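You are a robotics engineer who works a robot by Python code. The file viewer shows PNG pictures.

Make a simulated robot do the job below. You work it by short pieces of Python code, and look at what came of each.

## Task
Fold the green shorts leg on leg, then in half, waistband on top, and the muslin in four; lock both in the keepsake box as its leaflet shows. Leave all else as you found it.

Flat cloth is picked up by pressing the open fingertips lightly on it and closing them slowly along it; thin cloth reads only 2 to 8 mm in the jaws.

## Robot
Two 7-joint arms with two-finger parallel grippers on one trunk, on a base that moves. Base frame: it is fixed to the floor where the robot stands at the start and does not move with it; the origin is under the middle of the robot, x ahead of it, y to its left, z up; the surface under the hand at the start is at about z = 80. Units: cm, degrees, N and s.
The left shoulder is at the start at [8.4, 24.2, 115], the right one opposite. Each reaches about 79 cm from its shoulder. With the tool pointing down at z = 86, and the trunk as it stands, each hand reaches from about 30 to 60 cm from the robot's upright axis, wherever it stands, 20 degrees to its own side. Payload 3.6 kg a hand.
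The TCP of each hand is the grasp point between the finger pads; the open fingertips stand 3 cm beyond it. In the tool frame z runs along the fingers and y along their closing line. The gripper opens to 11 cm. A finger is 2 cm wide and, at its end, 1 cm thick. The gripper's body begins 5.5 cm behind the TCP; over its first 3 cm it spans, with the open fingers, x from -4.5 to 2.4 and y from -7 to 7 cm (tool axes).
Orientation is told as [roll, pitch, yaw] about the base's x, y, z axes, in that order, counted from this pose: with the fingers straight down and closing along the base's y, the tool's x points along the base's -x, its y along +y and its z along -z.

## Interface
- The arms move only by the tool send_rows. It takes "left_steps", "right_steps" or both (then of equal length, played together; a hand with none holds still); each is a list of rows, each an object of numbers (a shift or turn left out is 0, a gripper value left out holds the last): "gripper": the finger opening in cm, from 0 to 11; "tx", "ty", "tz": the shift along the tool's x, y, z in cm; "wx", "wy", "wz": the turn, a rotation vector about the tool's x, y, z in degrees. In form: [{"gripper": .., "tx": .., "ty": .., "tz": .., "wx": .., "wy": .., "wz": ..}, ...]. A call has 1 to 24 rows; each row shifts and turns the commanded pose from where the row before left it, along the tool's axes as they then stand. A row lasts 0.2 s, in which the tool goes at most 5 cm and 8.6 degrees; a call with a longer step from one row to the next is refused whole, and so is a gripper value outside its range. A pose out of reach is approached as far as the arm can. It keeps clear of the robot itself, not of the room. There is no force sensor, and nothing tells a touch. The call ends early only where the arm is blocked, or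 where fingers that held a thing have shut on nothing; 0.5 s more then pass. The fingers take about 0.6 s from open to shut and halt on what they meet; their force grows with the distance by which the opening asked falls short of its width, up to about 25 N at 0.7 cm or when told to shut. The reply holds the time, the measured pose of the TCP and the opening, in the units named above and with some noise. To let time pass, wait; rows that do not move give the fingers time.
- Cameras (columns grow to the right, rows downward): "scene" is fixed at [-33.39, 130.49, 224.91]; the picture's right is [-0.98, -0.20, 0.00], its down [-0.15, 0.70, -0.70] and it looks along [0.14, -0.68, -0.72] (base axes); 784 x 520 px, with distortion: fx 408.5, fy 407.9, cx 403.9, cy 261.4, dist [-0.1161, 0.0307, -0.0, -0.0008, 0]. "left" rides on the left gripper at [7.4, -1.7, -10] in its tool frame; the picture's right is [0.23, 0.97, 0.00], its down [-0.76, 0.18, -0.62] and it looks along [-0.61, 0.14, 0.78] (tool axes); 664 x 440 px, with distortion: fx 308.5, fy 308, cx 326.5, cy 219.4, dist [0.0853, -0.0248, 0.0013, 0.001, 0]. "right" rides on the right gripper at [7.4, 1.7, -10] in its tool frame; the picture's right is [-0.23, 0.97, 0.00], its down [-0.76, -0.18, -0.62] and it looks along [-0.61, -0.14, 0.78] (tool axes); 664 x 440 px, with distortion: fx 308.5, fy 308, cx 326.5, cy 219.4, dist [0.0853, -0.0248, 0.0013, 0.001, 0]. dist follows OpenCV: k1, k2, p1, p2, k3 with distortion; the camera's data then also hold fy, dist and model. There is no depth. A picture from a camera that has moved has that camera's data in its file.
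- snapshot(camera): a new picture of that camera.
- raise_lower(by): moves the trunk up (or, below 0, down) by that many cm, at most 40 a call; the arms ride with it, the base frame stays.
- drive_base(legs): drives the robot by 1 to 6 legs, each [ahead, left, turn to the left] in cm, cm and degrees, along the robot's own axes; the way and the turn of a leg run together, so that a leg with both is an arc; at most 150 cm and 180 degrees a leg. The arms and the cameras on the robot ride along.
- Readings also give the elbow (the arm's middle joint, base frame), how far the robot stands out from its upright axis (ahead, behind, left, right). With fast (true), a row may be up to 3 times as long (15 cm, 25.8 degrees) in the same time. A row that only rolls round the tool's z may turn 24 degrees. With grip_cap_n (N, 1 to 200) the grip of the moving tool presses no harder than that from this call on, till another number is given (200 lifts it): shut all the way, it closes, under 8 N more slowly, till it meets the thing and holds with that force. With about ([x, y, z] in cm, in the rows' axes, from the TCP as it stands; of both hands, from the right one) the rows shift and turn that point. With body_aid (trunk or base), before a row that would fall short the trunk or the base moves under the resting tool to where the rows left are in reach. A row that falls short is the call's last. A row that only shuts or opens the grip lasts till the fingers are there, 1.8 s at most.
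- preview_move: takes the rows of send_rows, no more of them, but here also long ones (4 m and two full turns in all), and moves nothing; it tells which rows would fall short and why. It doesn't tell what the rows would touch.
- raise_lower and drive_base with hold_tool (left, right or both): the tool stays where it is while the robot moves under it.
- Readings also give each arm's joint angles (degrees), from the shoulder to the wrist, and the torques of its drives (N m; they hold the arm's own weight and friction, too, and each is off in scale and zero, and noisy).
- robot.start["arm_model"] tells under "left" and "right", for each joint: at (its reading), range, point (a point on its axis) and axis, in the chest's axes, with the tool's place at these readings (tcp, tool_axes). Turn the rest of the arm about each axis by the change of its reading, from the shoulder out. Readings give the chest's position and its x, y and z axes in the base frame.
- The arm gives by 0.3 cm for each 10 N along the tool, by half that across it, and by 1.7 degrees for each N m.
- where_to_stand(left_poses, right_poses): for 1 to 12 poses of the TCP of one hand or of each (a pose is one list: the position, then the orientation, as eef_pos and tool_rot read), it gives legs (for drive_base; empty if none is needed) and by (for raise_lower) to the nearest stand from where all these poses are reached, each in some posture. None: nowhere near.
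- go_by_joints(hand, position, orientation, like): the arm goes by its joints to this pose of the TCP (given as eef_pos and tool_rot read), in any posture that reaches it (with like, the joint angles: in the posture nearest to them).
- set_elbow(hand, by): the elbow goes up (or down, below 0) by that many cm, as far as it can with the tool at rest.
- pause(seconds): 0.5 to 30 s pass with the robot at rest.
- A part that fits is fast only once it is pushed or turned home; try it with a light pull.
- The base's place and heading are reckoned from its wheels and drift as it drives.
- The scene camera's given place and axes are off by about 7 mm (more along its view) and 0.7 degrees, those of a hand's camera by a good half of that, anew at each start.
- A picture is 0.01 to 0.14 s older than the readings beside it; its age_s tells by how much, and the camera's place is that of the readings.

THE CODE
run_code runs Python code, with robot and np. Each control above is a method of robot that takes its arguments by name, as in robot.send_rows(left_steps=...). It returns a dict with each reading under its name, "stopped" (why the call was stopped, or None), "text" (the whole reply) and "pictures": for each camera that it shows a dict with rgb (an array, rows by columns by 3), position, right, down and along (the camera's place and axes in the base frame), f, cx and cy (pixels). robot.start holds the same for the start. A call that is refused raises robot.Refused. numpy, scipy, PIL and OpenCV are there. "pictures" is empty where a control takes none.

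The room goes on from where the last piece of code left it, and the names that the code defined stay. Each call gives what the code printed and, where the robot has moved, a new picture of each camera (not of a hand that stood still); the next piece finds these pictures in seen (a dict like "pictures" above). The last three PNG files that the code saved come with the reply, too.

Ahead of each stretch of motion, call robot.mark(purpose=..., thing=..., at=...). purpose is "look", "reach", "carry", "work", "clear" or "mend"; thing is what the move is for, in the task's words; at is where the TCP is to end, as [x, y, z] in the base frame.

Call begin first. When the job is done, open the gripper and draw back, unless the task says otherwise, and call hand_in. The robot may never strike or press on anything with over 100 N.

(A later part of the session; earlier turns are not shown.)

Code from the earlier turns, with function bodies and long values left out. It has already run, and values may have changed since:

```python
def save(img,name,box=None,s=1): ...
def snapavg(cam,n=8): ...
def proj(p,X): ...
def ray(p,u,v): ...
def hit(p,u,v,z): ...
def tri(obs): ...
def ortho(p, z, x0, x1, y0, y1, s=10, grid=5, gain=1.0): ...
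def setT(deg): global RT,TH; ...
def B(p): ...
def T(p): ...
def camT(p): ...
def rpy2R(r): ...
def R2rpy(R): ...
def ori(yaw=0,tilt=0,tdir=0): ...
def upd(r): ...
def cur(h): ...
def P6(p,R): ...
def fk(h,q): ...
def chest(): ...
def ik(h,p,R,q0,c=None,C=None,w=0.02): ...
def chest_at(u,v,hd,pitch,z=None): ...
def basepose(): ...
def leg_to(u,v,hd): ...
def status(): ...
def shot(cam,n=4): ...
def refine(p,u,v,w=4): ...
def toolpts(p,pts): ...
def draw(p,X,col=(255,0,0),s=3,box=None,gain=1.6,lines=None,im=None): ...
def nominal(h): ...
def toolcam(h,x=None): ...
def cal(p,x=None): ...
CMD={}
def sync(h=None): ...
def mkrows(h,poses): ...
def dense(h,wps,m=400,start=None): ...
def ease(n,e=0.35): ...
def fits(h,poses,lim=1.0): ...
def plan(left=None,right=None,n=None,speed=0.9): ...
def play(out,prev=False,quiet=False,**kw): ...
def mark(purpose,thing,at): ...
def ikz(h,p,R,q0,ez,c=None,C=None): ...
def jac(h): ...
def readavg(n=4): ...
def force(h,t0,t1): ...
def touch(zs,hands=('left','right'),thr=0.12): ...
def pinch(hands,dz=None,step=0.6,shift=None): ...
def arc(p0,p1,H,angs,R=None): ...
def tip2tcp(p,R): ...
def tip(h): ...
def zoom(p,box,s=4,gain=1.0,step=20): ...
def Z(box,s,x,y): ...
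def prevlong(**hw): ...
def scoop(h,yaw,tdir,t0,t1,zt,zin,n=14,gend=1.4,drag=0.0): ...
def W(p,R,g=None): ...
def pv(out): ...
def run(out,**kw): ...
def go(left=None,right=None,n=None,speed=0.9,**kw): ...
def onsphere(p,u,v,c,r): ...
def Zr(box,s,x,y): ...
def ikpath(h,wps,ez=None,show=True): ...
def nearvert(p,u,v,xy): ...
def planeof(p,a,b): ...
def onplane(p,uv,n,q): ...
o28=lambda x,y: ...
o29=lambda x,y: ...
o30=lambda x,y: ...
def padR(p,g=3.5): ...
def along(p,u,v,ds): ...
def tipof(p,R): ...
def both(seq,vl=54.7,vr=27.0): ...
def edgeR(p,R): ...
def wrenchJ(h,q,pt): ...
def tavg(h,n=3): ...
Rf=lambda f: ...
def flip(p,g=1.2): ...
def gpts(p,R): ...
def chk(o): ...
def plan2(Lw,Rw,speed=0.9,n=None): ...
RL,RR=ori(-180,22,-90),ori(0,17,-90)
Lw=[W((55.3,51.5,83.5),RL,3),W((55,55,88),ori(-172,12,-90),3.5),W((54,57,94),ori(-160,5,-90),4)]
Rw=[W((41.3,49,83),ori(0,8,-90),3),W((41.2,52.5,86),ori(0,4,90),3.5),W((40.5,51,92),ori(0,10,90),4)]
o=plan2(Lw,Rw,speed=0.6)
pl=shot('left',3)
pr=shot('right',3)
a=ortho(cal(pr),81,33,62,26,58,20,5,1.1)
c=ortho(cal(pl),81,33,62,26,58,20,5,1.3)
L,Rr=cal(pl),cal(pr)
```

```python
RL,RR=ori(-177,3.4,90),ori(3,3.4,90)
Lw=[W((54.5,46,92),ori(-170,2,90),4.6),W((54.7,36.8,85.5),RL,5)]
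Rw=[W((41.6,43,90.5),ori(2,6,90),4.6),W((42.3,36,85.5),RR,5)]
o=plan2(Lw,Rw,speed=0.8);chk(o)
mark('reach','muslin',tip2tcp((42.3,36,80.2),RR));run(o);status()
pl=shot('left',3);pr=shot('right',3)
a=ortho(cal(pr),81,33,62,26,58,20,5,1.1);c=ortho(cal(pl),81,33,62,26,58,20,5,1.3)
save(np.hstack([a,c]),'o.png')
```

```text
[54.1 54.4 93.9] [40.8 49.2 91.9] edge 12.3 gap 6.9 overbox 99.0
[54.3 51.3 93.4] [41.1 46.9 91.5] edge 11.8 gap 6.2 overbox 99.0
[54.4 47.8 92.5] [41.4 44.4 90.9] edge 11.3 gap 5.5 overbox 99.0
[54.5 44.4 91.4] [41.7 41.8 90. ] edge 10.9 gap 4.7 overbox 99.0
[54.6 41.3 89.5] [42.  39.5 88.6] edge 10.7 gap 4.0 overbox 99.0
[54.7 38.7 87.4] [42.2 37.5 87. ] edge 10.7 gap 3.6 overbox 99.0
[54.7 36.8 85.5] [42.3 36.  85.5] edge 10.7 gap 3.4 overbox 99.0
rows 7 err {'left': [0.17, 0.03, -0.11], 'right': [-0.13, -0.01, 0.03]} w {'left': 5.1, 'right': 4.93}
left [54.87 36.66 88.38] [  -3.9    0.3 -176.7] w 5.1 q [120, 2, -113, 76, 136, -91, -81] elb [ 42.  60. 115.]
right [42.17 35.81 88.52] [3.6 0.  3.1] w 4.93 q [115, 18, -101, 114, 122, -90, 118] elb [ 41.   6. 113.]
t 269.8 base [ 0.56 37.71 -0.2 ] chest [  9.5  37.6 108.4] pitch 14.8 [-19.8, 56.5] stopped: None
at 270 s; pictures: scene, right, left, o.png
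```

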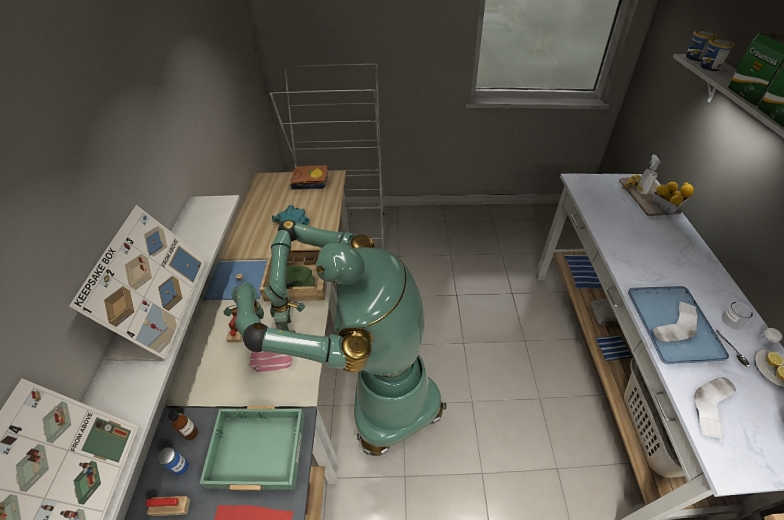

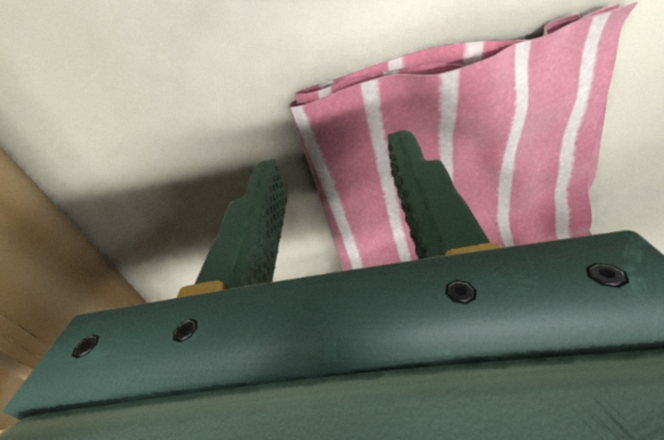

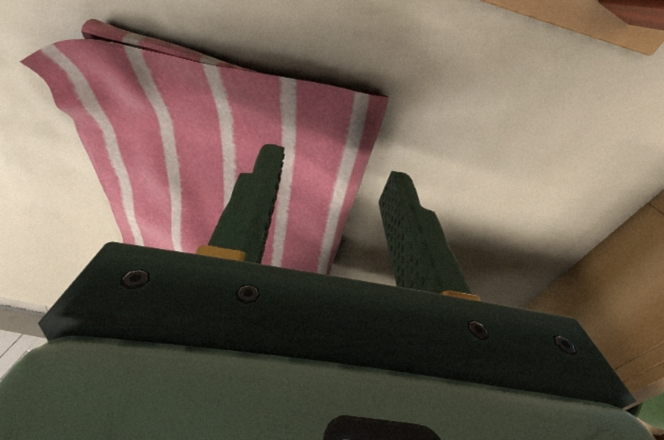

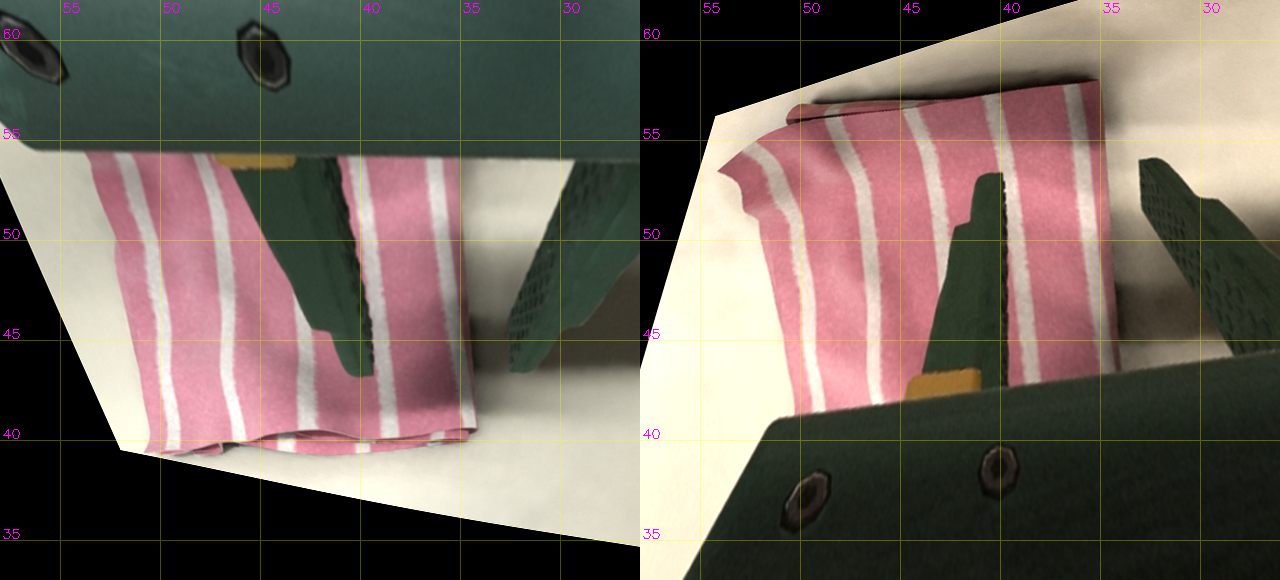

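```python
o=plan2([W((55.2,36.6,81.2),RL,5)],[W((42.3,35.95,80.85),RR,5)],n=3)
run(o)
touch([dict(left=83.8,right=83.45),dict(left=83.55,right=83.2),dict(left=83.35,right=83.0),dict(left=83.15,right=82.8)],thr=0.10)
print(tip('left'),tip('right'))
pl=shot('left',2);pr=shot('right',2)
save(np.hstack([zoom(pl,(230,70,450,250),3,1.3),zoom(pr,(220,70,440,250),3,1.2)]),'z.png')
```

```text
rows 3 err {'left': [0.11, 0.01, -0.05], 'right': [-0.13, 0.06, 0.03]} w {'left': 5.1, 'right': 4.93}
left 83.8 dz -0.11 F [-1.2  1.7 -0.2] [17.78, 0.6, 5.71, -2.66, -0.1, -0.08, -0.07]
right 83.45 dz 0.01 F [ 0.9  1.  -2.1] [14.86, -0.07, 6.28, 0.13, -0.04, 0.17, -0.15]
left 83.55 dz -0.09 F [ 0.4 -0.1 -1.3] [17.98, 1.11, 5.43, -2.13, -0.13, 0.06, -0.05]
right 83.2 dz -0.02 F [ 0.  -1.1 -0.4] [14.26, -0.34, 6.61, -0.25, -0.08, 0.21, -0.21]
left 83.35 dz 0.1 F [-1.9  1.7  3.6] [16.14, 1.0, 5.02, -2.45, -0.29, 0.18, -0.02]
right 83.0 dz 0.1 F [ 0.8 -0.4 -0.3] [14.41, -0.64, 6.03, -0.06, 0.18, 0.19, -0.18]
right 82.8 dz 0.29 F [-0.8 -1.5  6.1] [12.79, -0.6, 4.49, -0.64, -0.15, 0.14, -0.2]
[55.2        36.6        80.35528052] [42.3        35.95       79.80528052]
at 273 s; pictures: scene, right, left, z.png
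```

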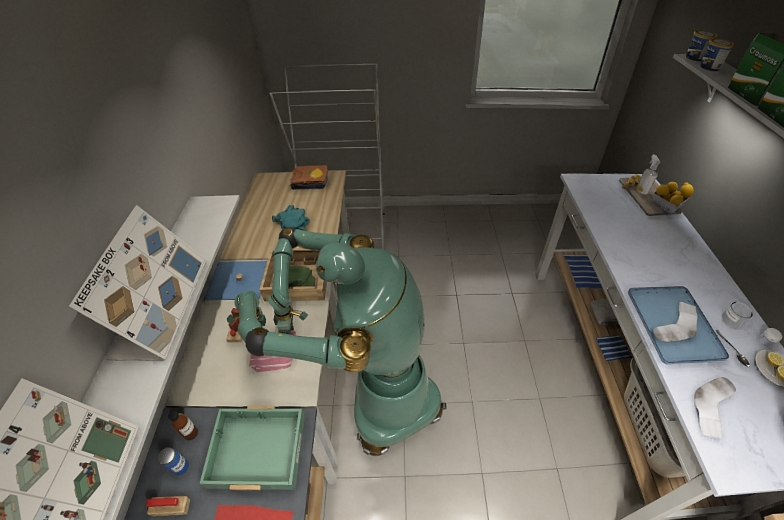

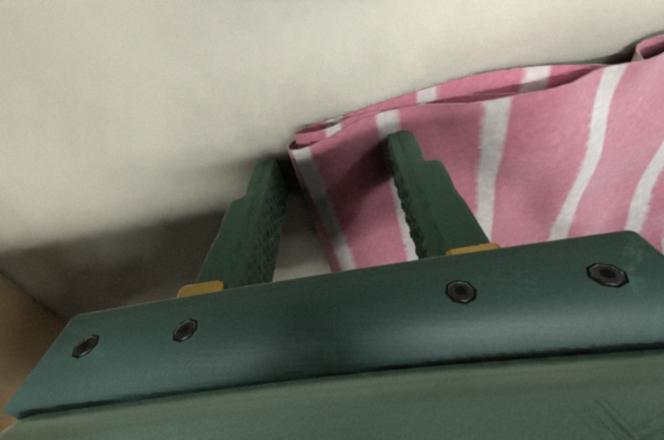

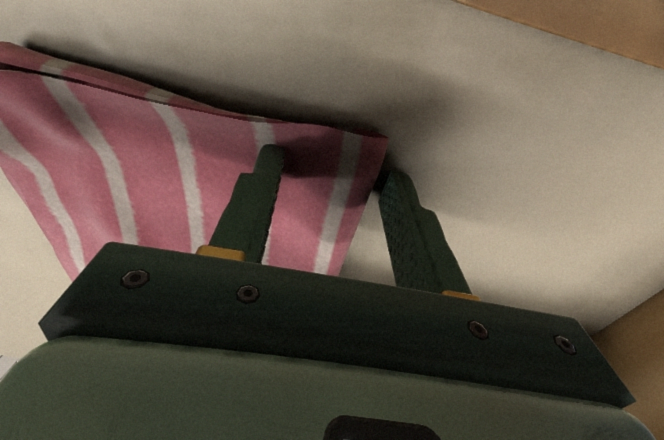

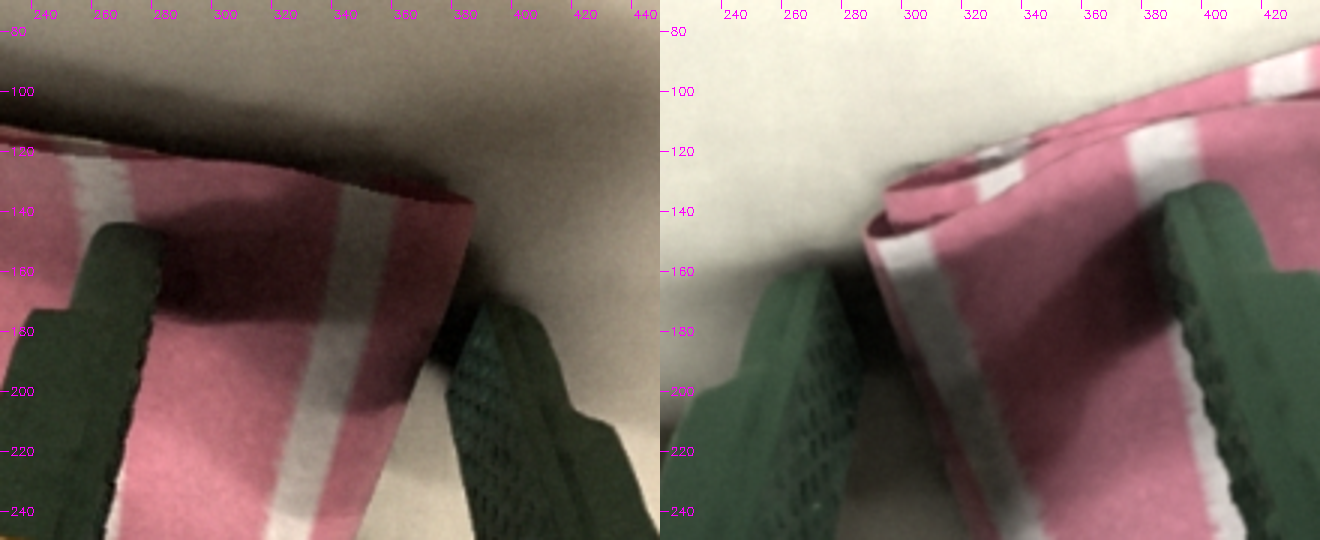

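```python
def scoop2(h,yaw,zc,n=9,gend=1.4):
    g0=CMD[h][2];d=np.array([np.cos(np.radians(93)),np.sin(np.radians(93)),0]);inner=tip(h)+d*g0/2;o=[]
    for g in list(np.linspace(g0,gend,n+1)[1:])+[0,0]:
        ge=max(g,1.0);th=max(3.4,np.degrees(np.arcsin(0.15/max(ge,gend))));c=inner-d*ge/2;c[2]=zc
        o.append(W(c,ori(yaw,th,90),float(g)))
    return o
o={'left':scoop2('left',-177,80.28),'right':scoop2('right',3,79.85)}
run(o);print(tip('left'),tip('right'))
pl=shot('left',2);pr=shot('right',2)
save(np.hstack([zoom(pl,(230,70,450,250),3,1.5),zoom(pr,(220,70,440,250),3,1.3)]),'z.png')
```

```text
rows 11 err {'left': [0.15, 0.02, 0.05], 'right': [-0.21, 0.02, 0.29]} w {'left': 0.62, 'right': 1.29}
[55.09532809 38.59725907 80.28      ] [42.19532809 37.94725907 79.85      ]
at 276 s; pictures: scene, right, left, z.png
```

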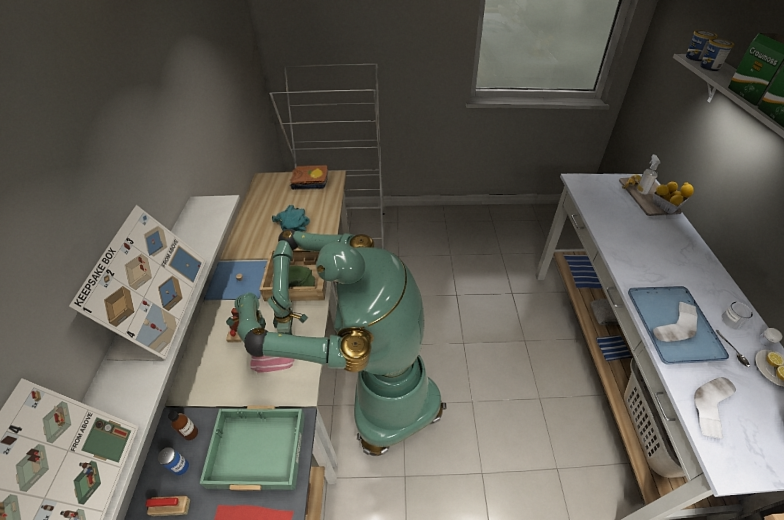

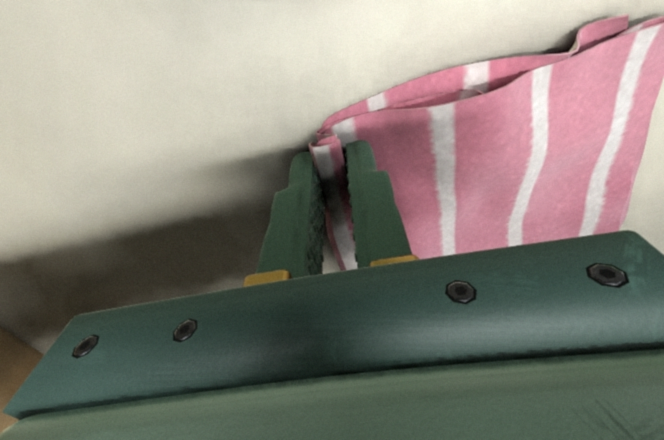

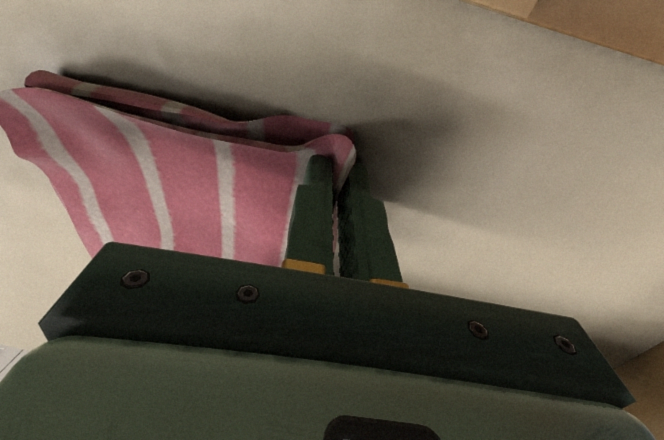

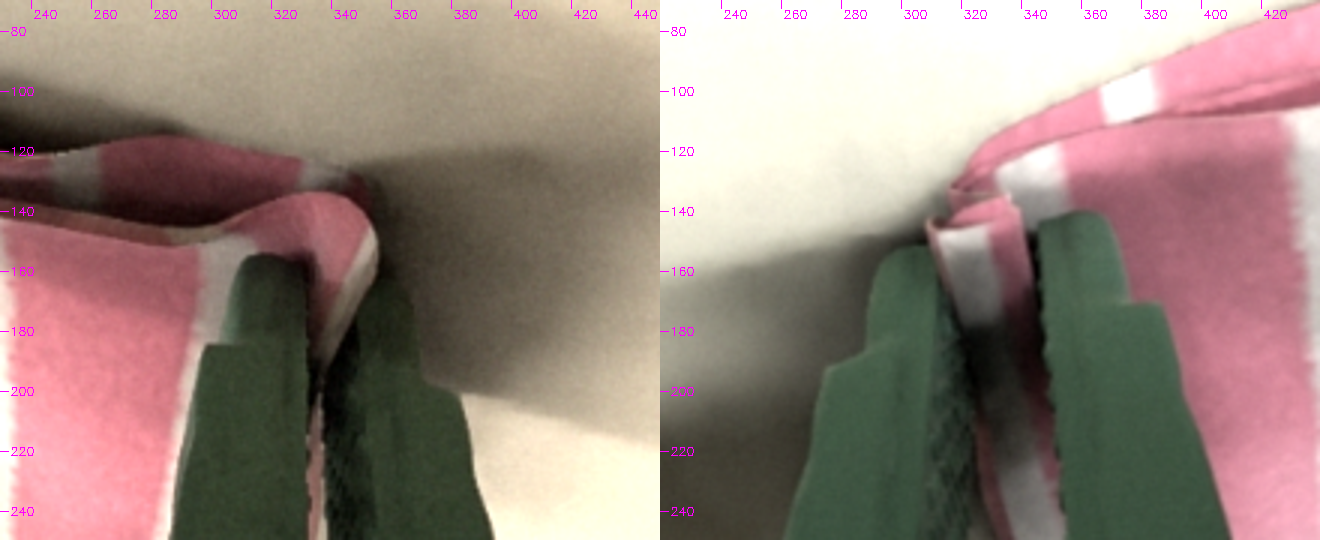

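```python
RL,RR=ori(-178,10,90),ori(2,10,90)
mark('carry','muslin',tip2tcp((42.2,35,87),RR))
o=plan2([W((55.1,38,82.5),ori(-177,7,90)),W((55.1,35.5,87.3),RL)],[W((42.2,37.4,82.1),ori(3,7,90)),W((42.2,35,87),RR)],n=6)
run(o);status()
pl=shot('left',2);pr=shot('right',2);ps=shot('scene',3)
save(np.hstack([zoom(pl,(130,20,450,260),2,1.5),zoom(pr,(240,20,560,260),2,1.3)]),'z.png')
save(zoom(ps,(230,290,320,400),8,1.3),'zs.png')
```

```text
rows 6 err {'left': [0.11, 0.06, -0.03], 'right': [-0.15, 0.07, 0.05]} w {'left': 0.25, 'right': 1.29}
left [55.21 35.04 90.22] [ -10.1    0.7 -177.8] w 0.25 q [122, -5, -114, 68, 142, -100, -80] elb [ 41.  56. 116.]
right [42.05 34.55 90.  ] [10.  -0.3  2.5] w 1.29 q [114, 26, -98, 119, 120, -87, 116] elb [ 40.   2. 112.]
t 277.2 base [ 0.56 37.71 -0.2 ] chest [  9.5  37.6 108.4] pitch 14.8 [-19.8, 56.5] stopped: None
at 277 s; pictures: scene, right, left, z.png, zs.png
```

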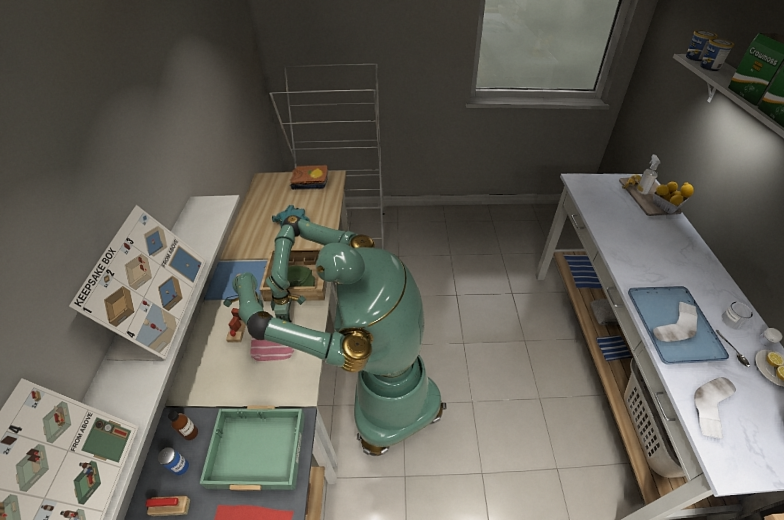

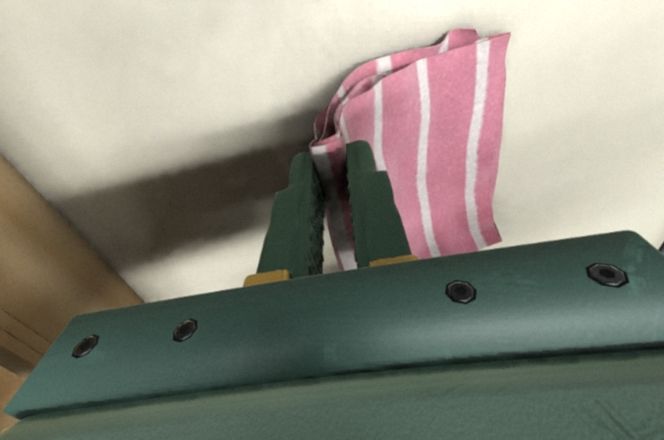

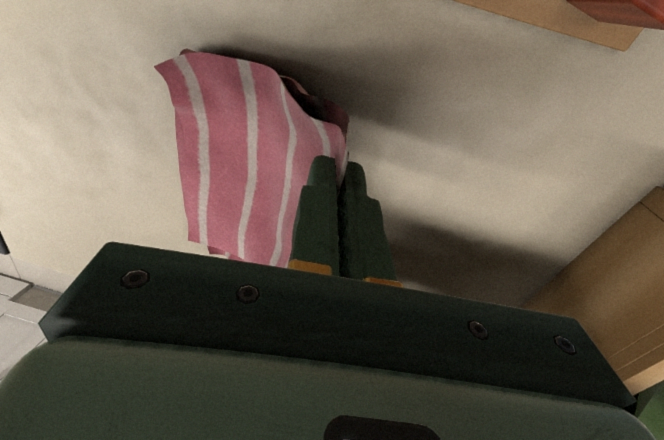

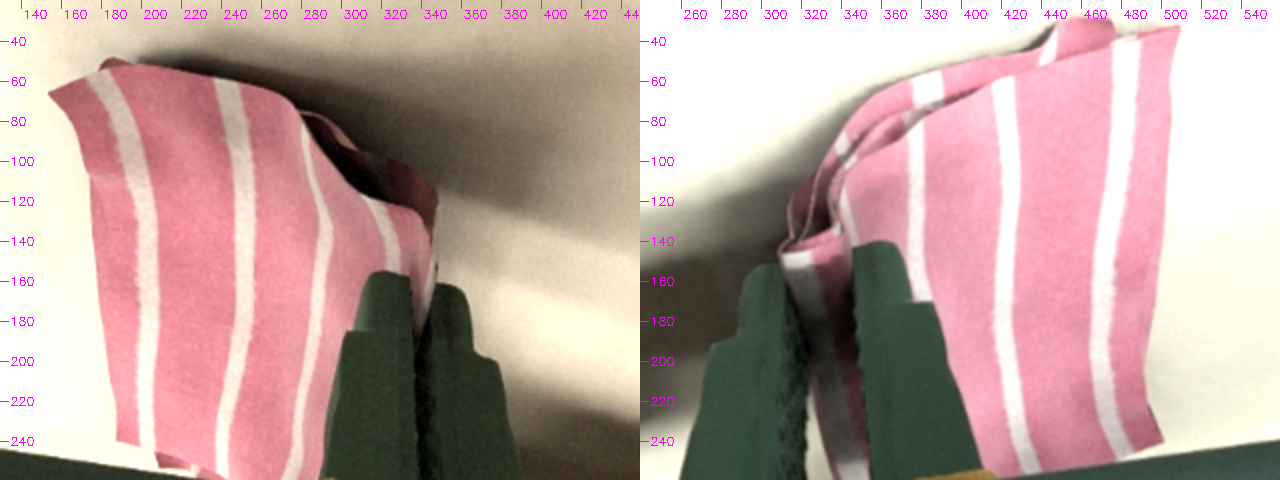

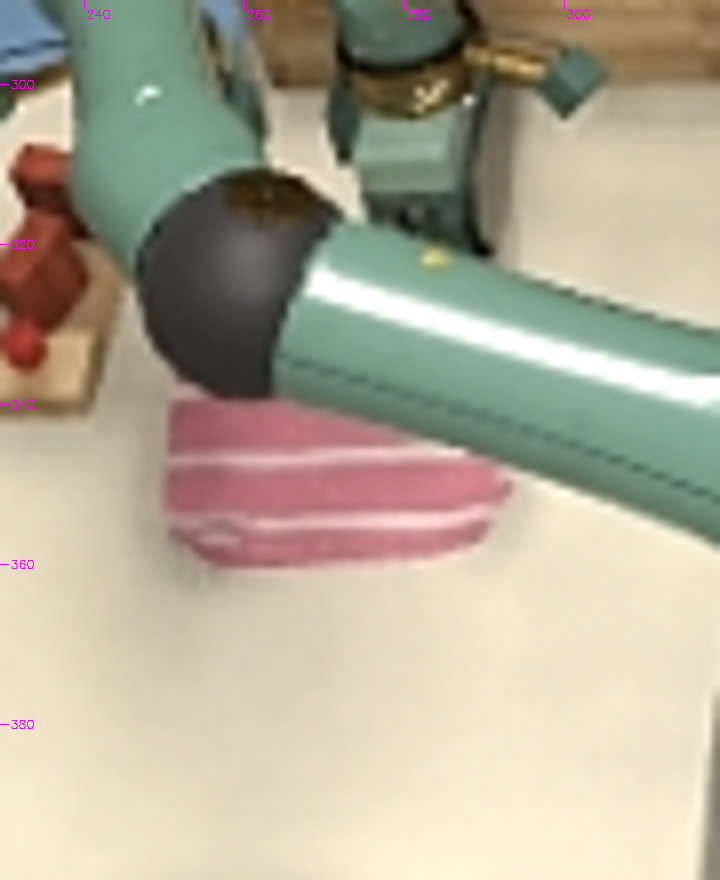

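```python
RL,RR=ori(-180,10,90),ori(0,10,90)
o=plan2([W((53.3,38,92),RL),W((50.7,42.7,95.6),RL)],[W((40.4,37.8,91.7),RR),W((37.8,42.7,95.3),RR)],speed=0.6)
mark('carry','muslin',tip2tcp((37.8,10.5,95.3),RR))
run(o);status()
leg=leg_to(0.5,5.5,basepose()[2]);print(leg)
r=upd(robot.drive_base(legs=[leg]));print(r['stopped']);sync();status()
pl=shot('left',3);pr=shot('right',3);ps=shot('scene',3)
save(zoom(ps,(230,235,340,320),8,1.3),'zs.png')
```

```text
rows 5 err {'left': [0.09, 0.04, -0.07], 'right': [-0.18, 0.01, 0.09]} w {'left': 0.25, 'right': 1.29}
left [50.79 42.22 98.48] [ -10.     0.4 -179.8] w 0.25 q [135, 10, -112, 91, 149, -103, -76] elb [ 39.  65. 123.]
right [37.62 42.19 98.34] [10.3  0.2 -0. ] w 1.29 q [126, 11, -92, 114, 134, -87, 127] elb [ 40.  10. 119.]
t 278.8 base [ 0.55 37.71 -0.2 ] chest [  9.4  37.6 108.5] pitch 14.7 [-19.8, 56.5] stopped: None
[0.06, -32.21, 0.0]
None
left [50.73 10.39 98.5 ] [ -10.     0.4 -179.5] w 0.25 q [135, 10, -112, 91, 149, -103, -76] elb [ 39.  33. 123.]
right [37.56 10.33 98.25] [10.2  0.2  0.3] w 1.29 q [126, 11, -92, 114, 134, -87, 126] elb [ 40. -22. 119.]
t 281.3 base [0.6  5.33 0.2 ] chest [  9.4   5.6 108.5] pitch 14.7 [-19.8, 56.5] stopped: None
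at 282 s; pictures: scene, right, left, zs.png
```

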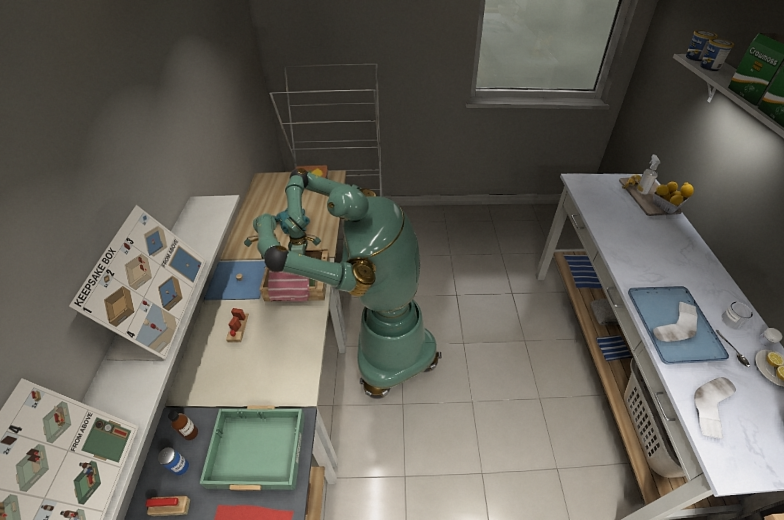

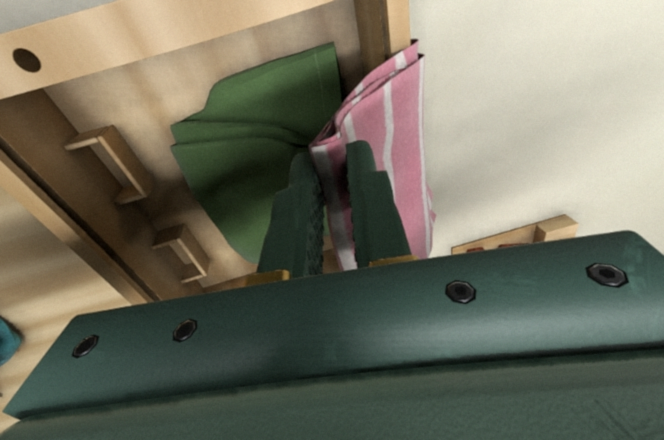

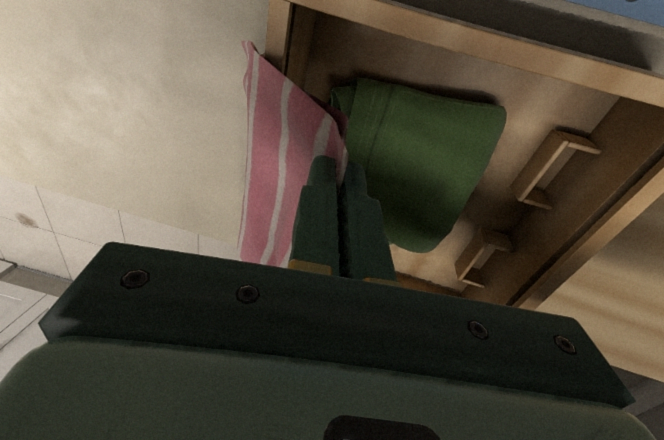

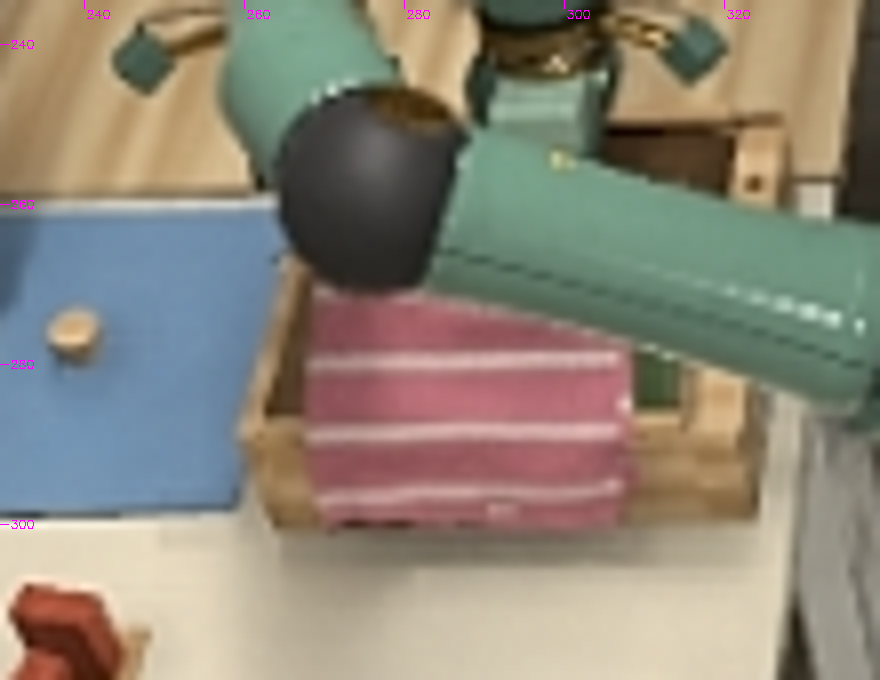

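```python
a=ortho(cal(pr),82.6,28,60,-12,22,18,5,1.2);c=ortho(cal(pl),82.6,28,60,-12,22,18,5,1.5)
a2=ortho(cal(pr),87.8,28,60,-12,22,18,5,1.1);c2=ortho(cal(pl),87.8,28,60,-12,22,18,5,1.3)
save(np.vstack([np.hstack([a,c]),np.hstack([a2,c2])]),'o.png')
save(zoom(pr,(0,30,260,310),4,1.4,20),'zr.png')
save(zoom(pl,(430,90,664,320),4,1.8,20),'zl.png')
PA=(pl,pr)
```

```text
at 282 s; pictures: o.png, zr.png, zl.png
```

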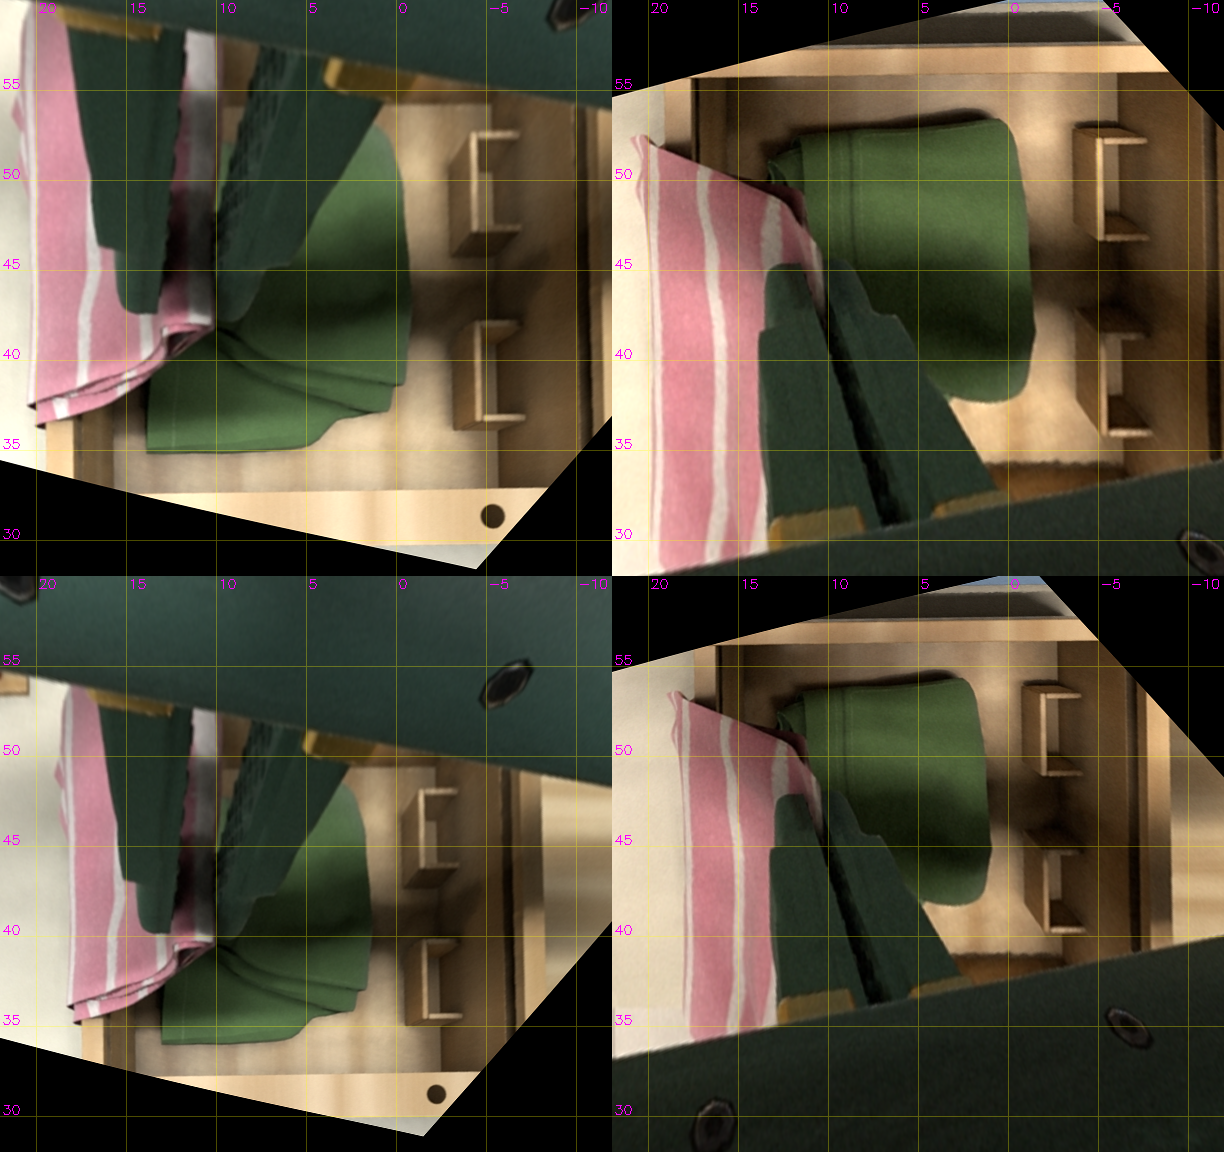

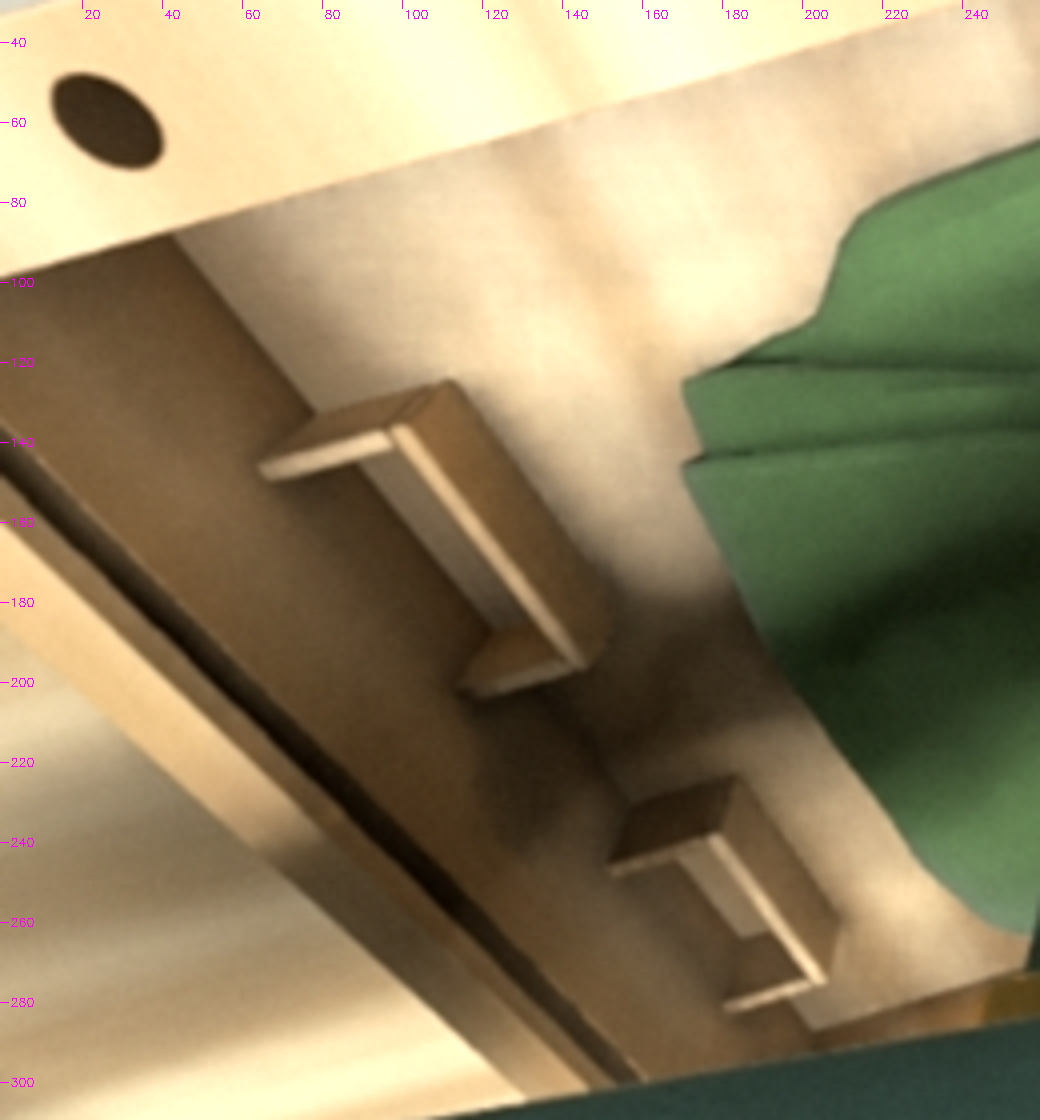

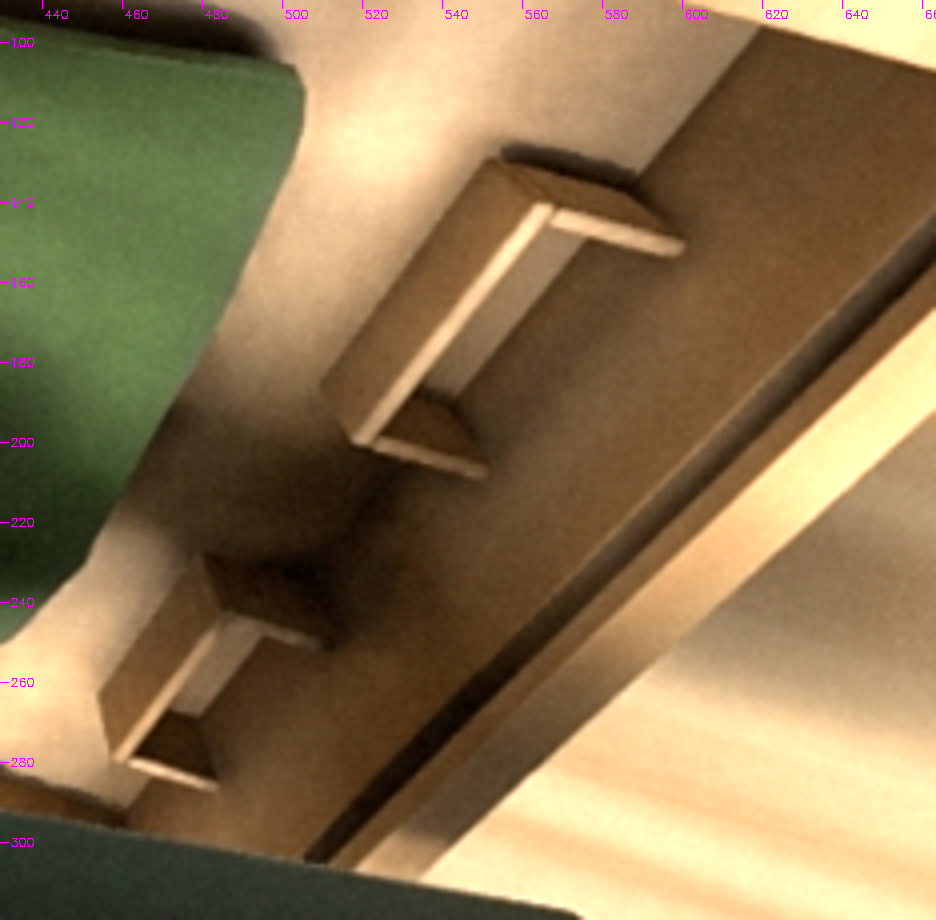

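```python
L,Rr=cal(PA[0]),cal(PA[1])
for nm,a,b in[('near pocket near-left',(458,279.5),(100.5,135.5)),('near far-left',(484.5,241),(147,195)),('near near-wall',(483.5,286.5),(63.5,144)),('far near-left',(517.5,200),(179,237.5)),('far far-left',(563.5,140),(206.5,275)),('far far-wall',(601,149),(181,282.5))]:
    X,e=tri([(L,*a),(Rr,*b)]);print(nm,np.round(X,2),np.round(e,1).tolist())
RL,RR=ori(-180,3,90),ori(0,3,90)
o=plan2([W((50.8,4.5,91.7),ori(-180,10,90)),W((50.8,-0.3,87.8),ori(-180,7,90)),W((50.8,-2.1,84.6),RL)],[W((37.7,4.5,91.4),ori(0,10,90)),W((37.7,-0.3,87.5),ori(0,7,90)),W((37.7,-2.1,84.3),RR)],speed=0.5)
mark('carry','muslin',o['right'][-1][0]);run(o);status()
pl=shot('left',3);pr=shot('right',3);ps=shot('scene',3)
save(zoom(ps,(230,235,340,320),8,1.3),'zs.png')
```

```text
near pocket near-left [36.53 -4.43 83.26] [[-3.0, -1.9], [-4.8, 2.1]]
near far-left [41.96 -4.34 83.05] [[-2.8, -1.6], [-3.3, 1.7]]
near near-wall [36.51 -7.21 83.03] [[-3.4, -2.3], [-5.6, 2.4]]
far near-left [46.94 -4.3  83.08] [[-4.0, -1.9], [-3.3, 2.1]]
far far-left [52.46 -4.24 83.01] [[-4.5, -1.6], [-2.7, 1.9]]
far far-wall [52.55 -7.01 82.9 ] [[-4.6, -1.7], [-2.6, 2.0]]
rows 9 err {'left': [-0.06, -0.13, 0.06], 'right': [-0.03, -0.06, 0.01]} w {'left': 0.25, 'right': 1.26}
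left [50.74 -2.39 87.66] [ -3.    0.3 179.8] w 0.25 q [119, -8, -111, 74, 136, -90, -77] elb [ 41.  23. 114.]
right [37.67 -2.31 87.31] [3.1 0.  0. ] w 1.26 q [116, 30, -105, 131, 117, -88, 126] elb [ 40. -31. 113.]
t 284.5 base [0.6  5.32 0.2 ] chest [  9.4   5.5 108.4] pitch 14.7 [-19.8, 56.5] stopped: None
at 285 s; pictures: scene, right, left, zs.png
```

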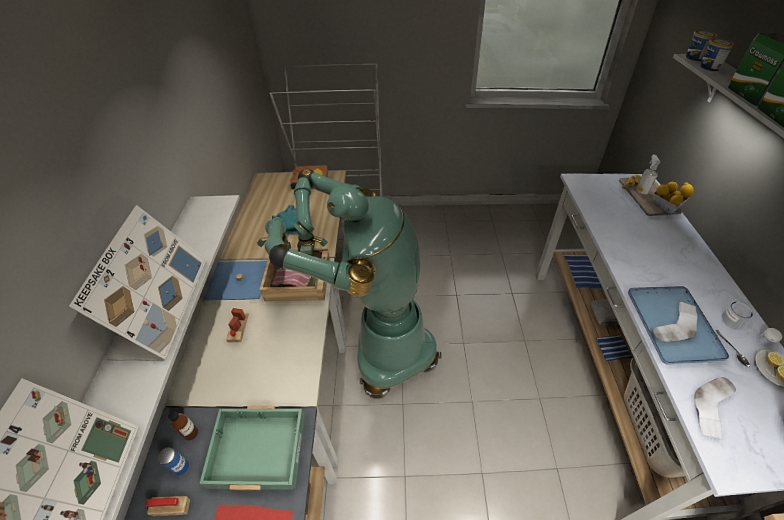

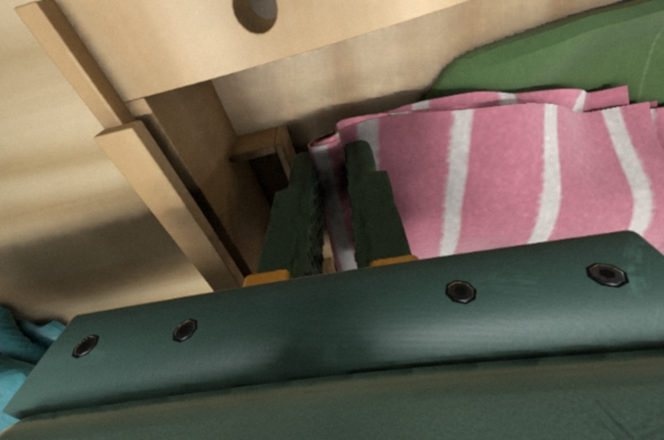

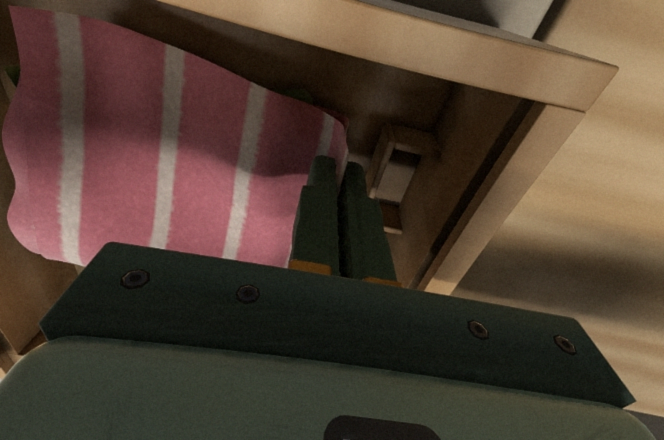

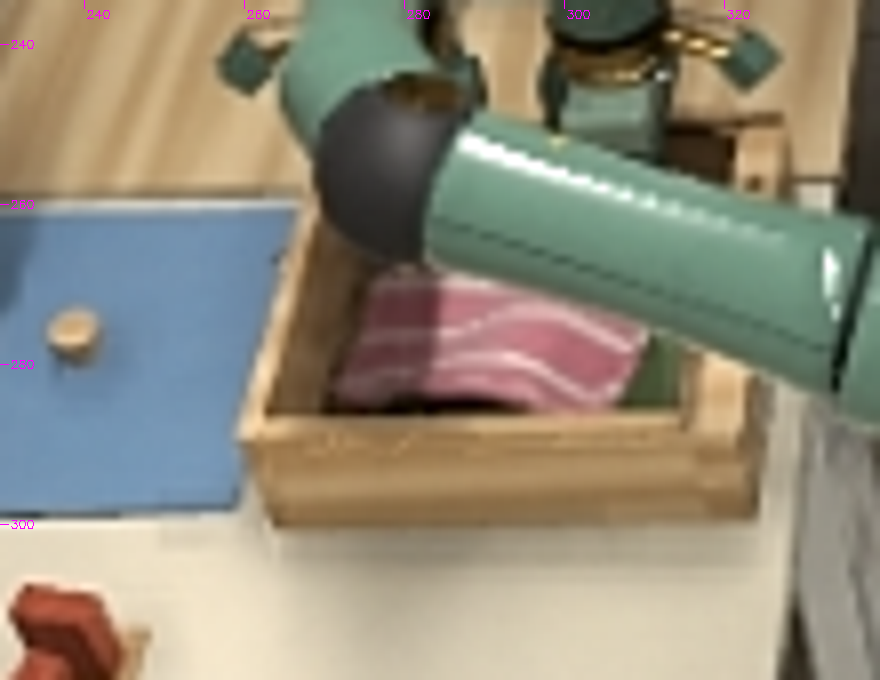

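```python
RL,RR=ori(-180,0,90),ori(0,0,90)
o=plan2([W((50.8,-1.4,83.4),RL,0)],[W((37.7,-1.4,83.1),RR,0)],n=2)
for gl,gr in((1.5,2.0),(2.3,2.7),(2.3,2.7)):
    o['left'].append(W((50.8,-1.4,83.4),RL,gl));o['right'].append(W((37.7,-1.4,83.1),RR,gr))
mark('clear','muslin',tip2tcp((37,-6,97),RR));run(o)
o=plan2([W((50.9,-1.5,89),RL,2.3),W((52,3,95),ori(-165),3),W((53,10,98),ori(-140),3.6)],[W((37.7,-1.5,88.7),RR,2.7),W((37,-3,94),ori(0,4,90),3),W((36,-8,97),ori(0,12,90),3)],speed=0.8)
run(o);status()
pl=shot('left',3);pr=shot('right',3);ps=shot('scene',3)
save(zoom(ps,(230,235,340,320),8,1.3),'zs.png')
a=ortho(cal(pr),83.5,28,60,-12,22,18,5,1.2);c=ortho(cal(pl),83.5,28,60,-12,22,18,5,1.4)
save(np.hstack([a,c]),'o.png')
```

```text
rows 5 err {'left': [-0.02, -0.11, -0.03], 'right': [0.03, -0.09, -0.05]} w {'left': 2.24, 'right': 2.66}
rows 9 err {'left': [0.01, -0.08, -0.01], 'right': [-0.02, -0.06, 0.02]} w {'left': 3.56, 'right': 2.97}
left [ 53.01   9.92 100.99] [ 1.000e-01 -1.000e-01 -1.401e+02] w 3.56 q [138, 13, -115, 87, 153, -93, -50] elb [ 38.  34. 124.]
right [35.98 -8.69 99.95] [12.  -0.1 -0.1] w 2.97 q [131, 51, -94, 137, 142, -93, 113] elb [ 31. -41. 118.]
t 288.3 base [0.6  5.32 0.2 ] chest [  9.4   5.5 108.6] pitch 14.7 [-19.8, 56.5] stopped: None
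at 288 s; pictures: scene, right, left, zs.png, o.png
```

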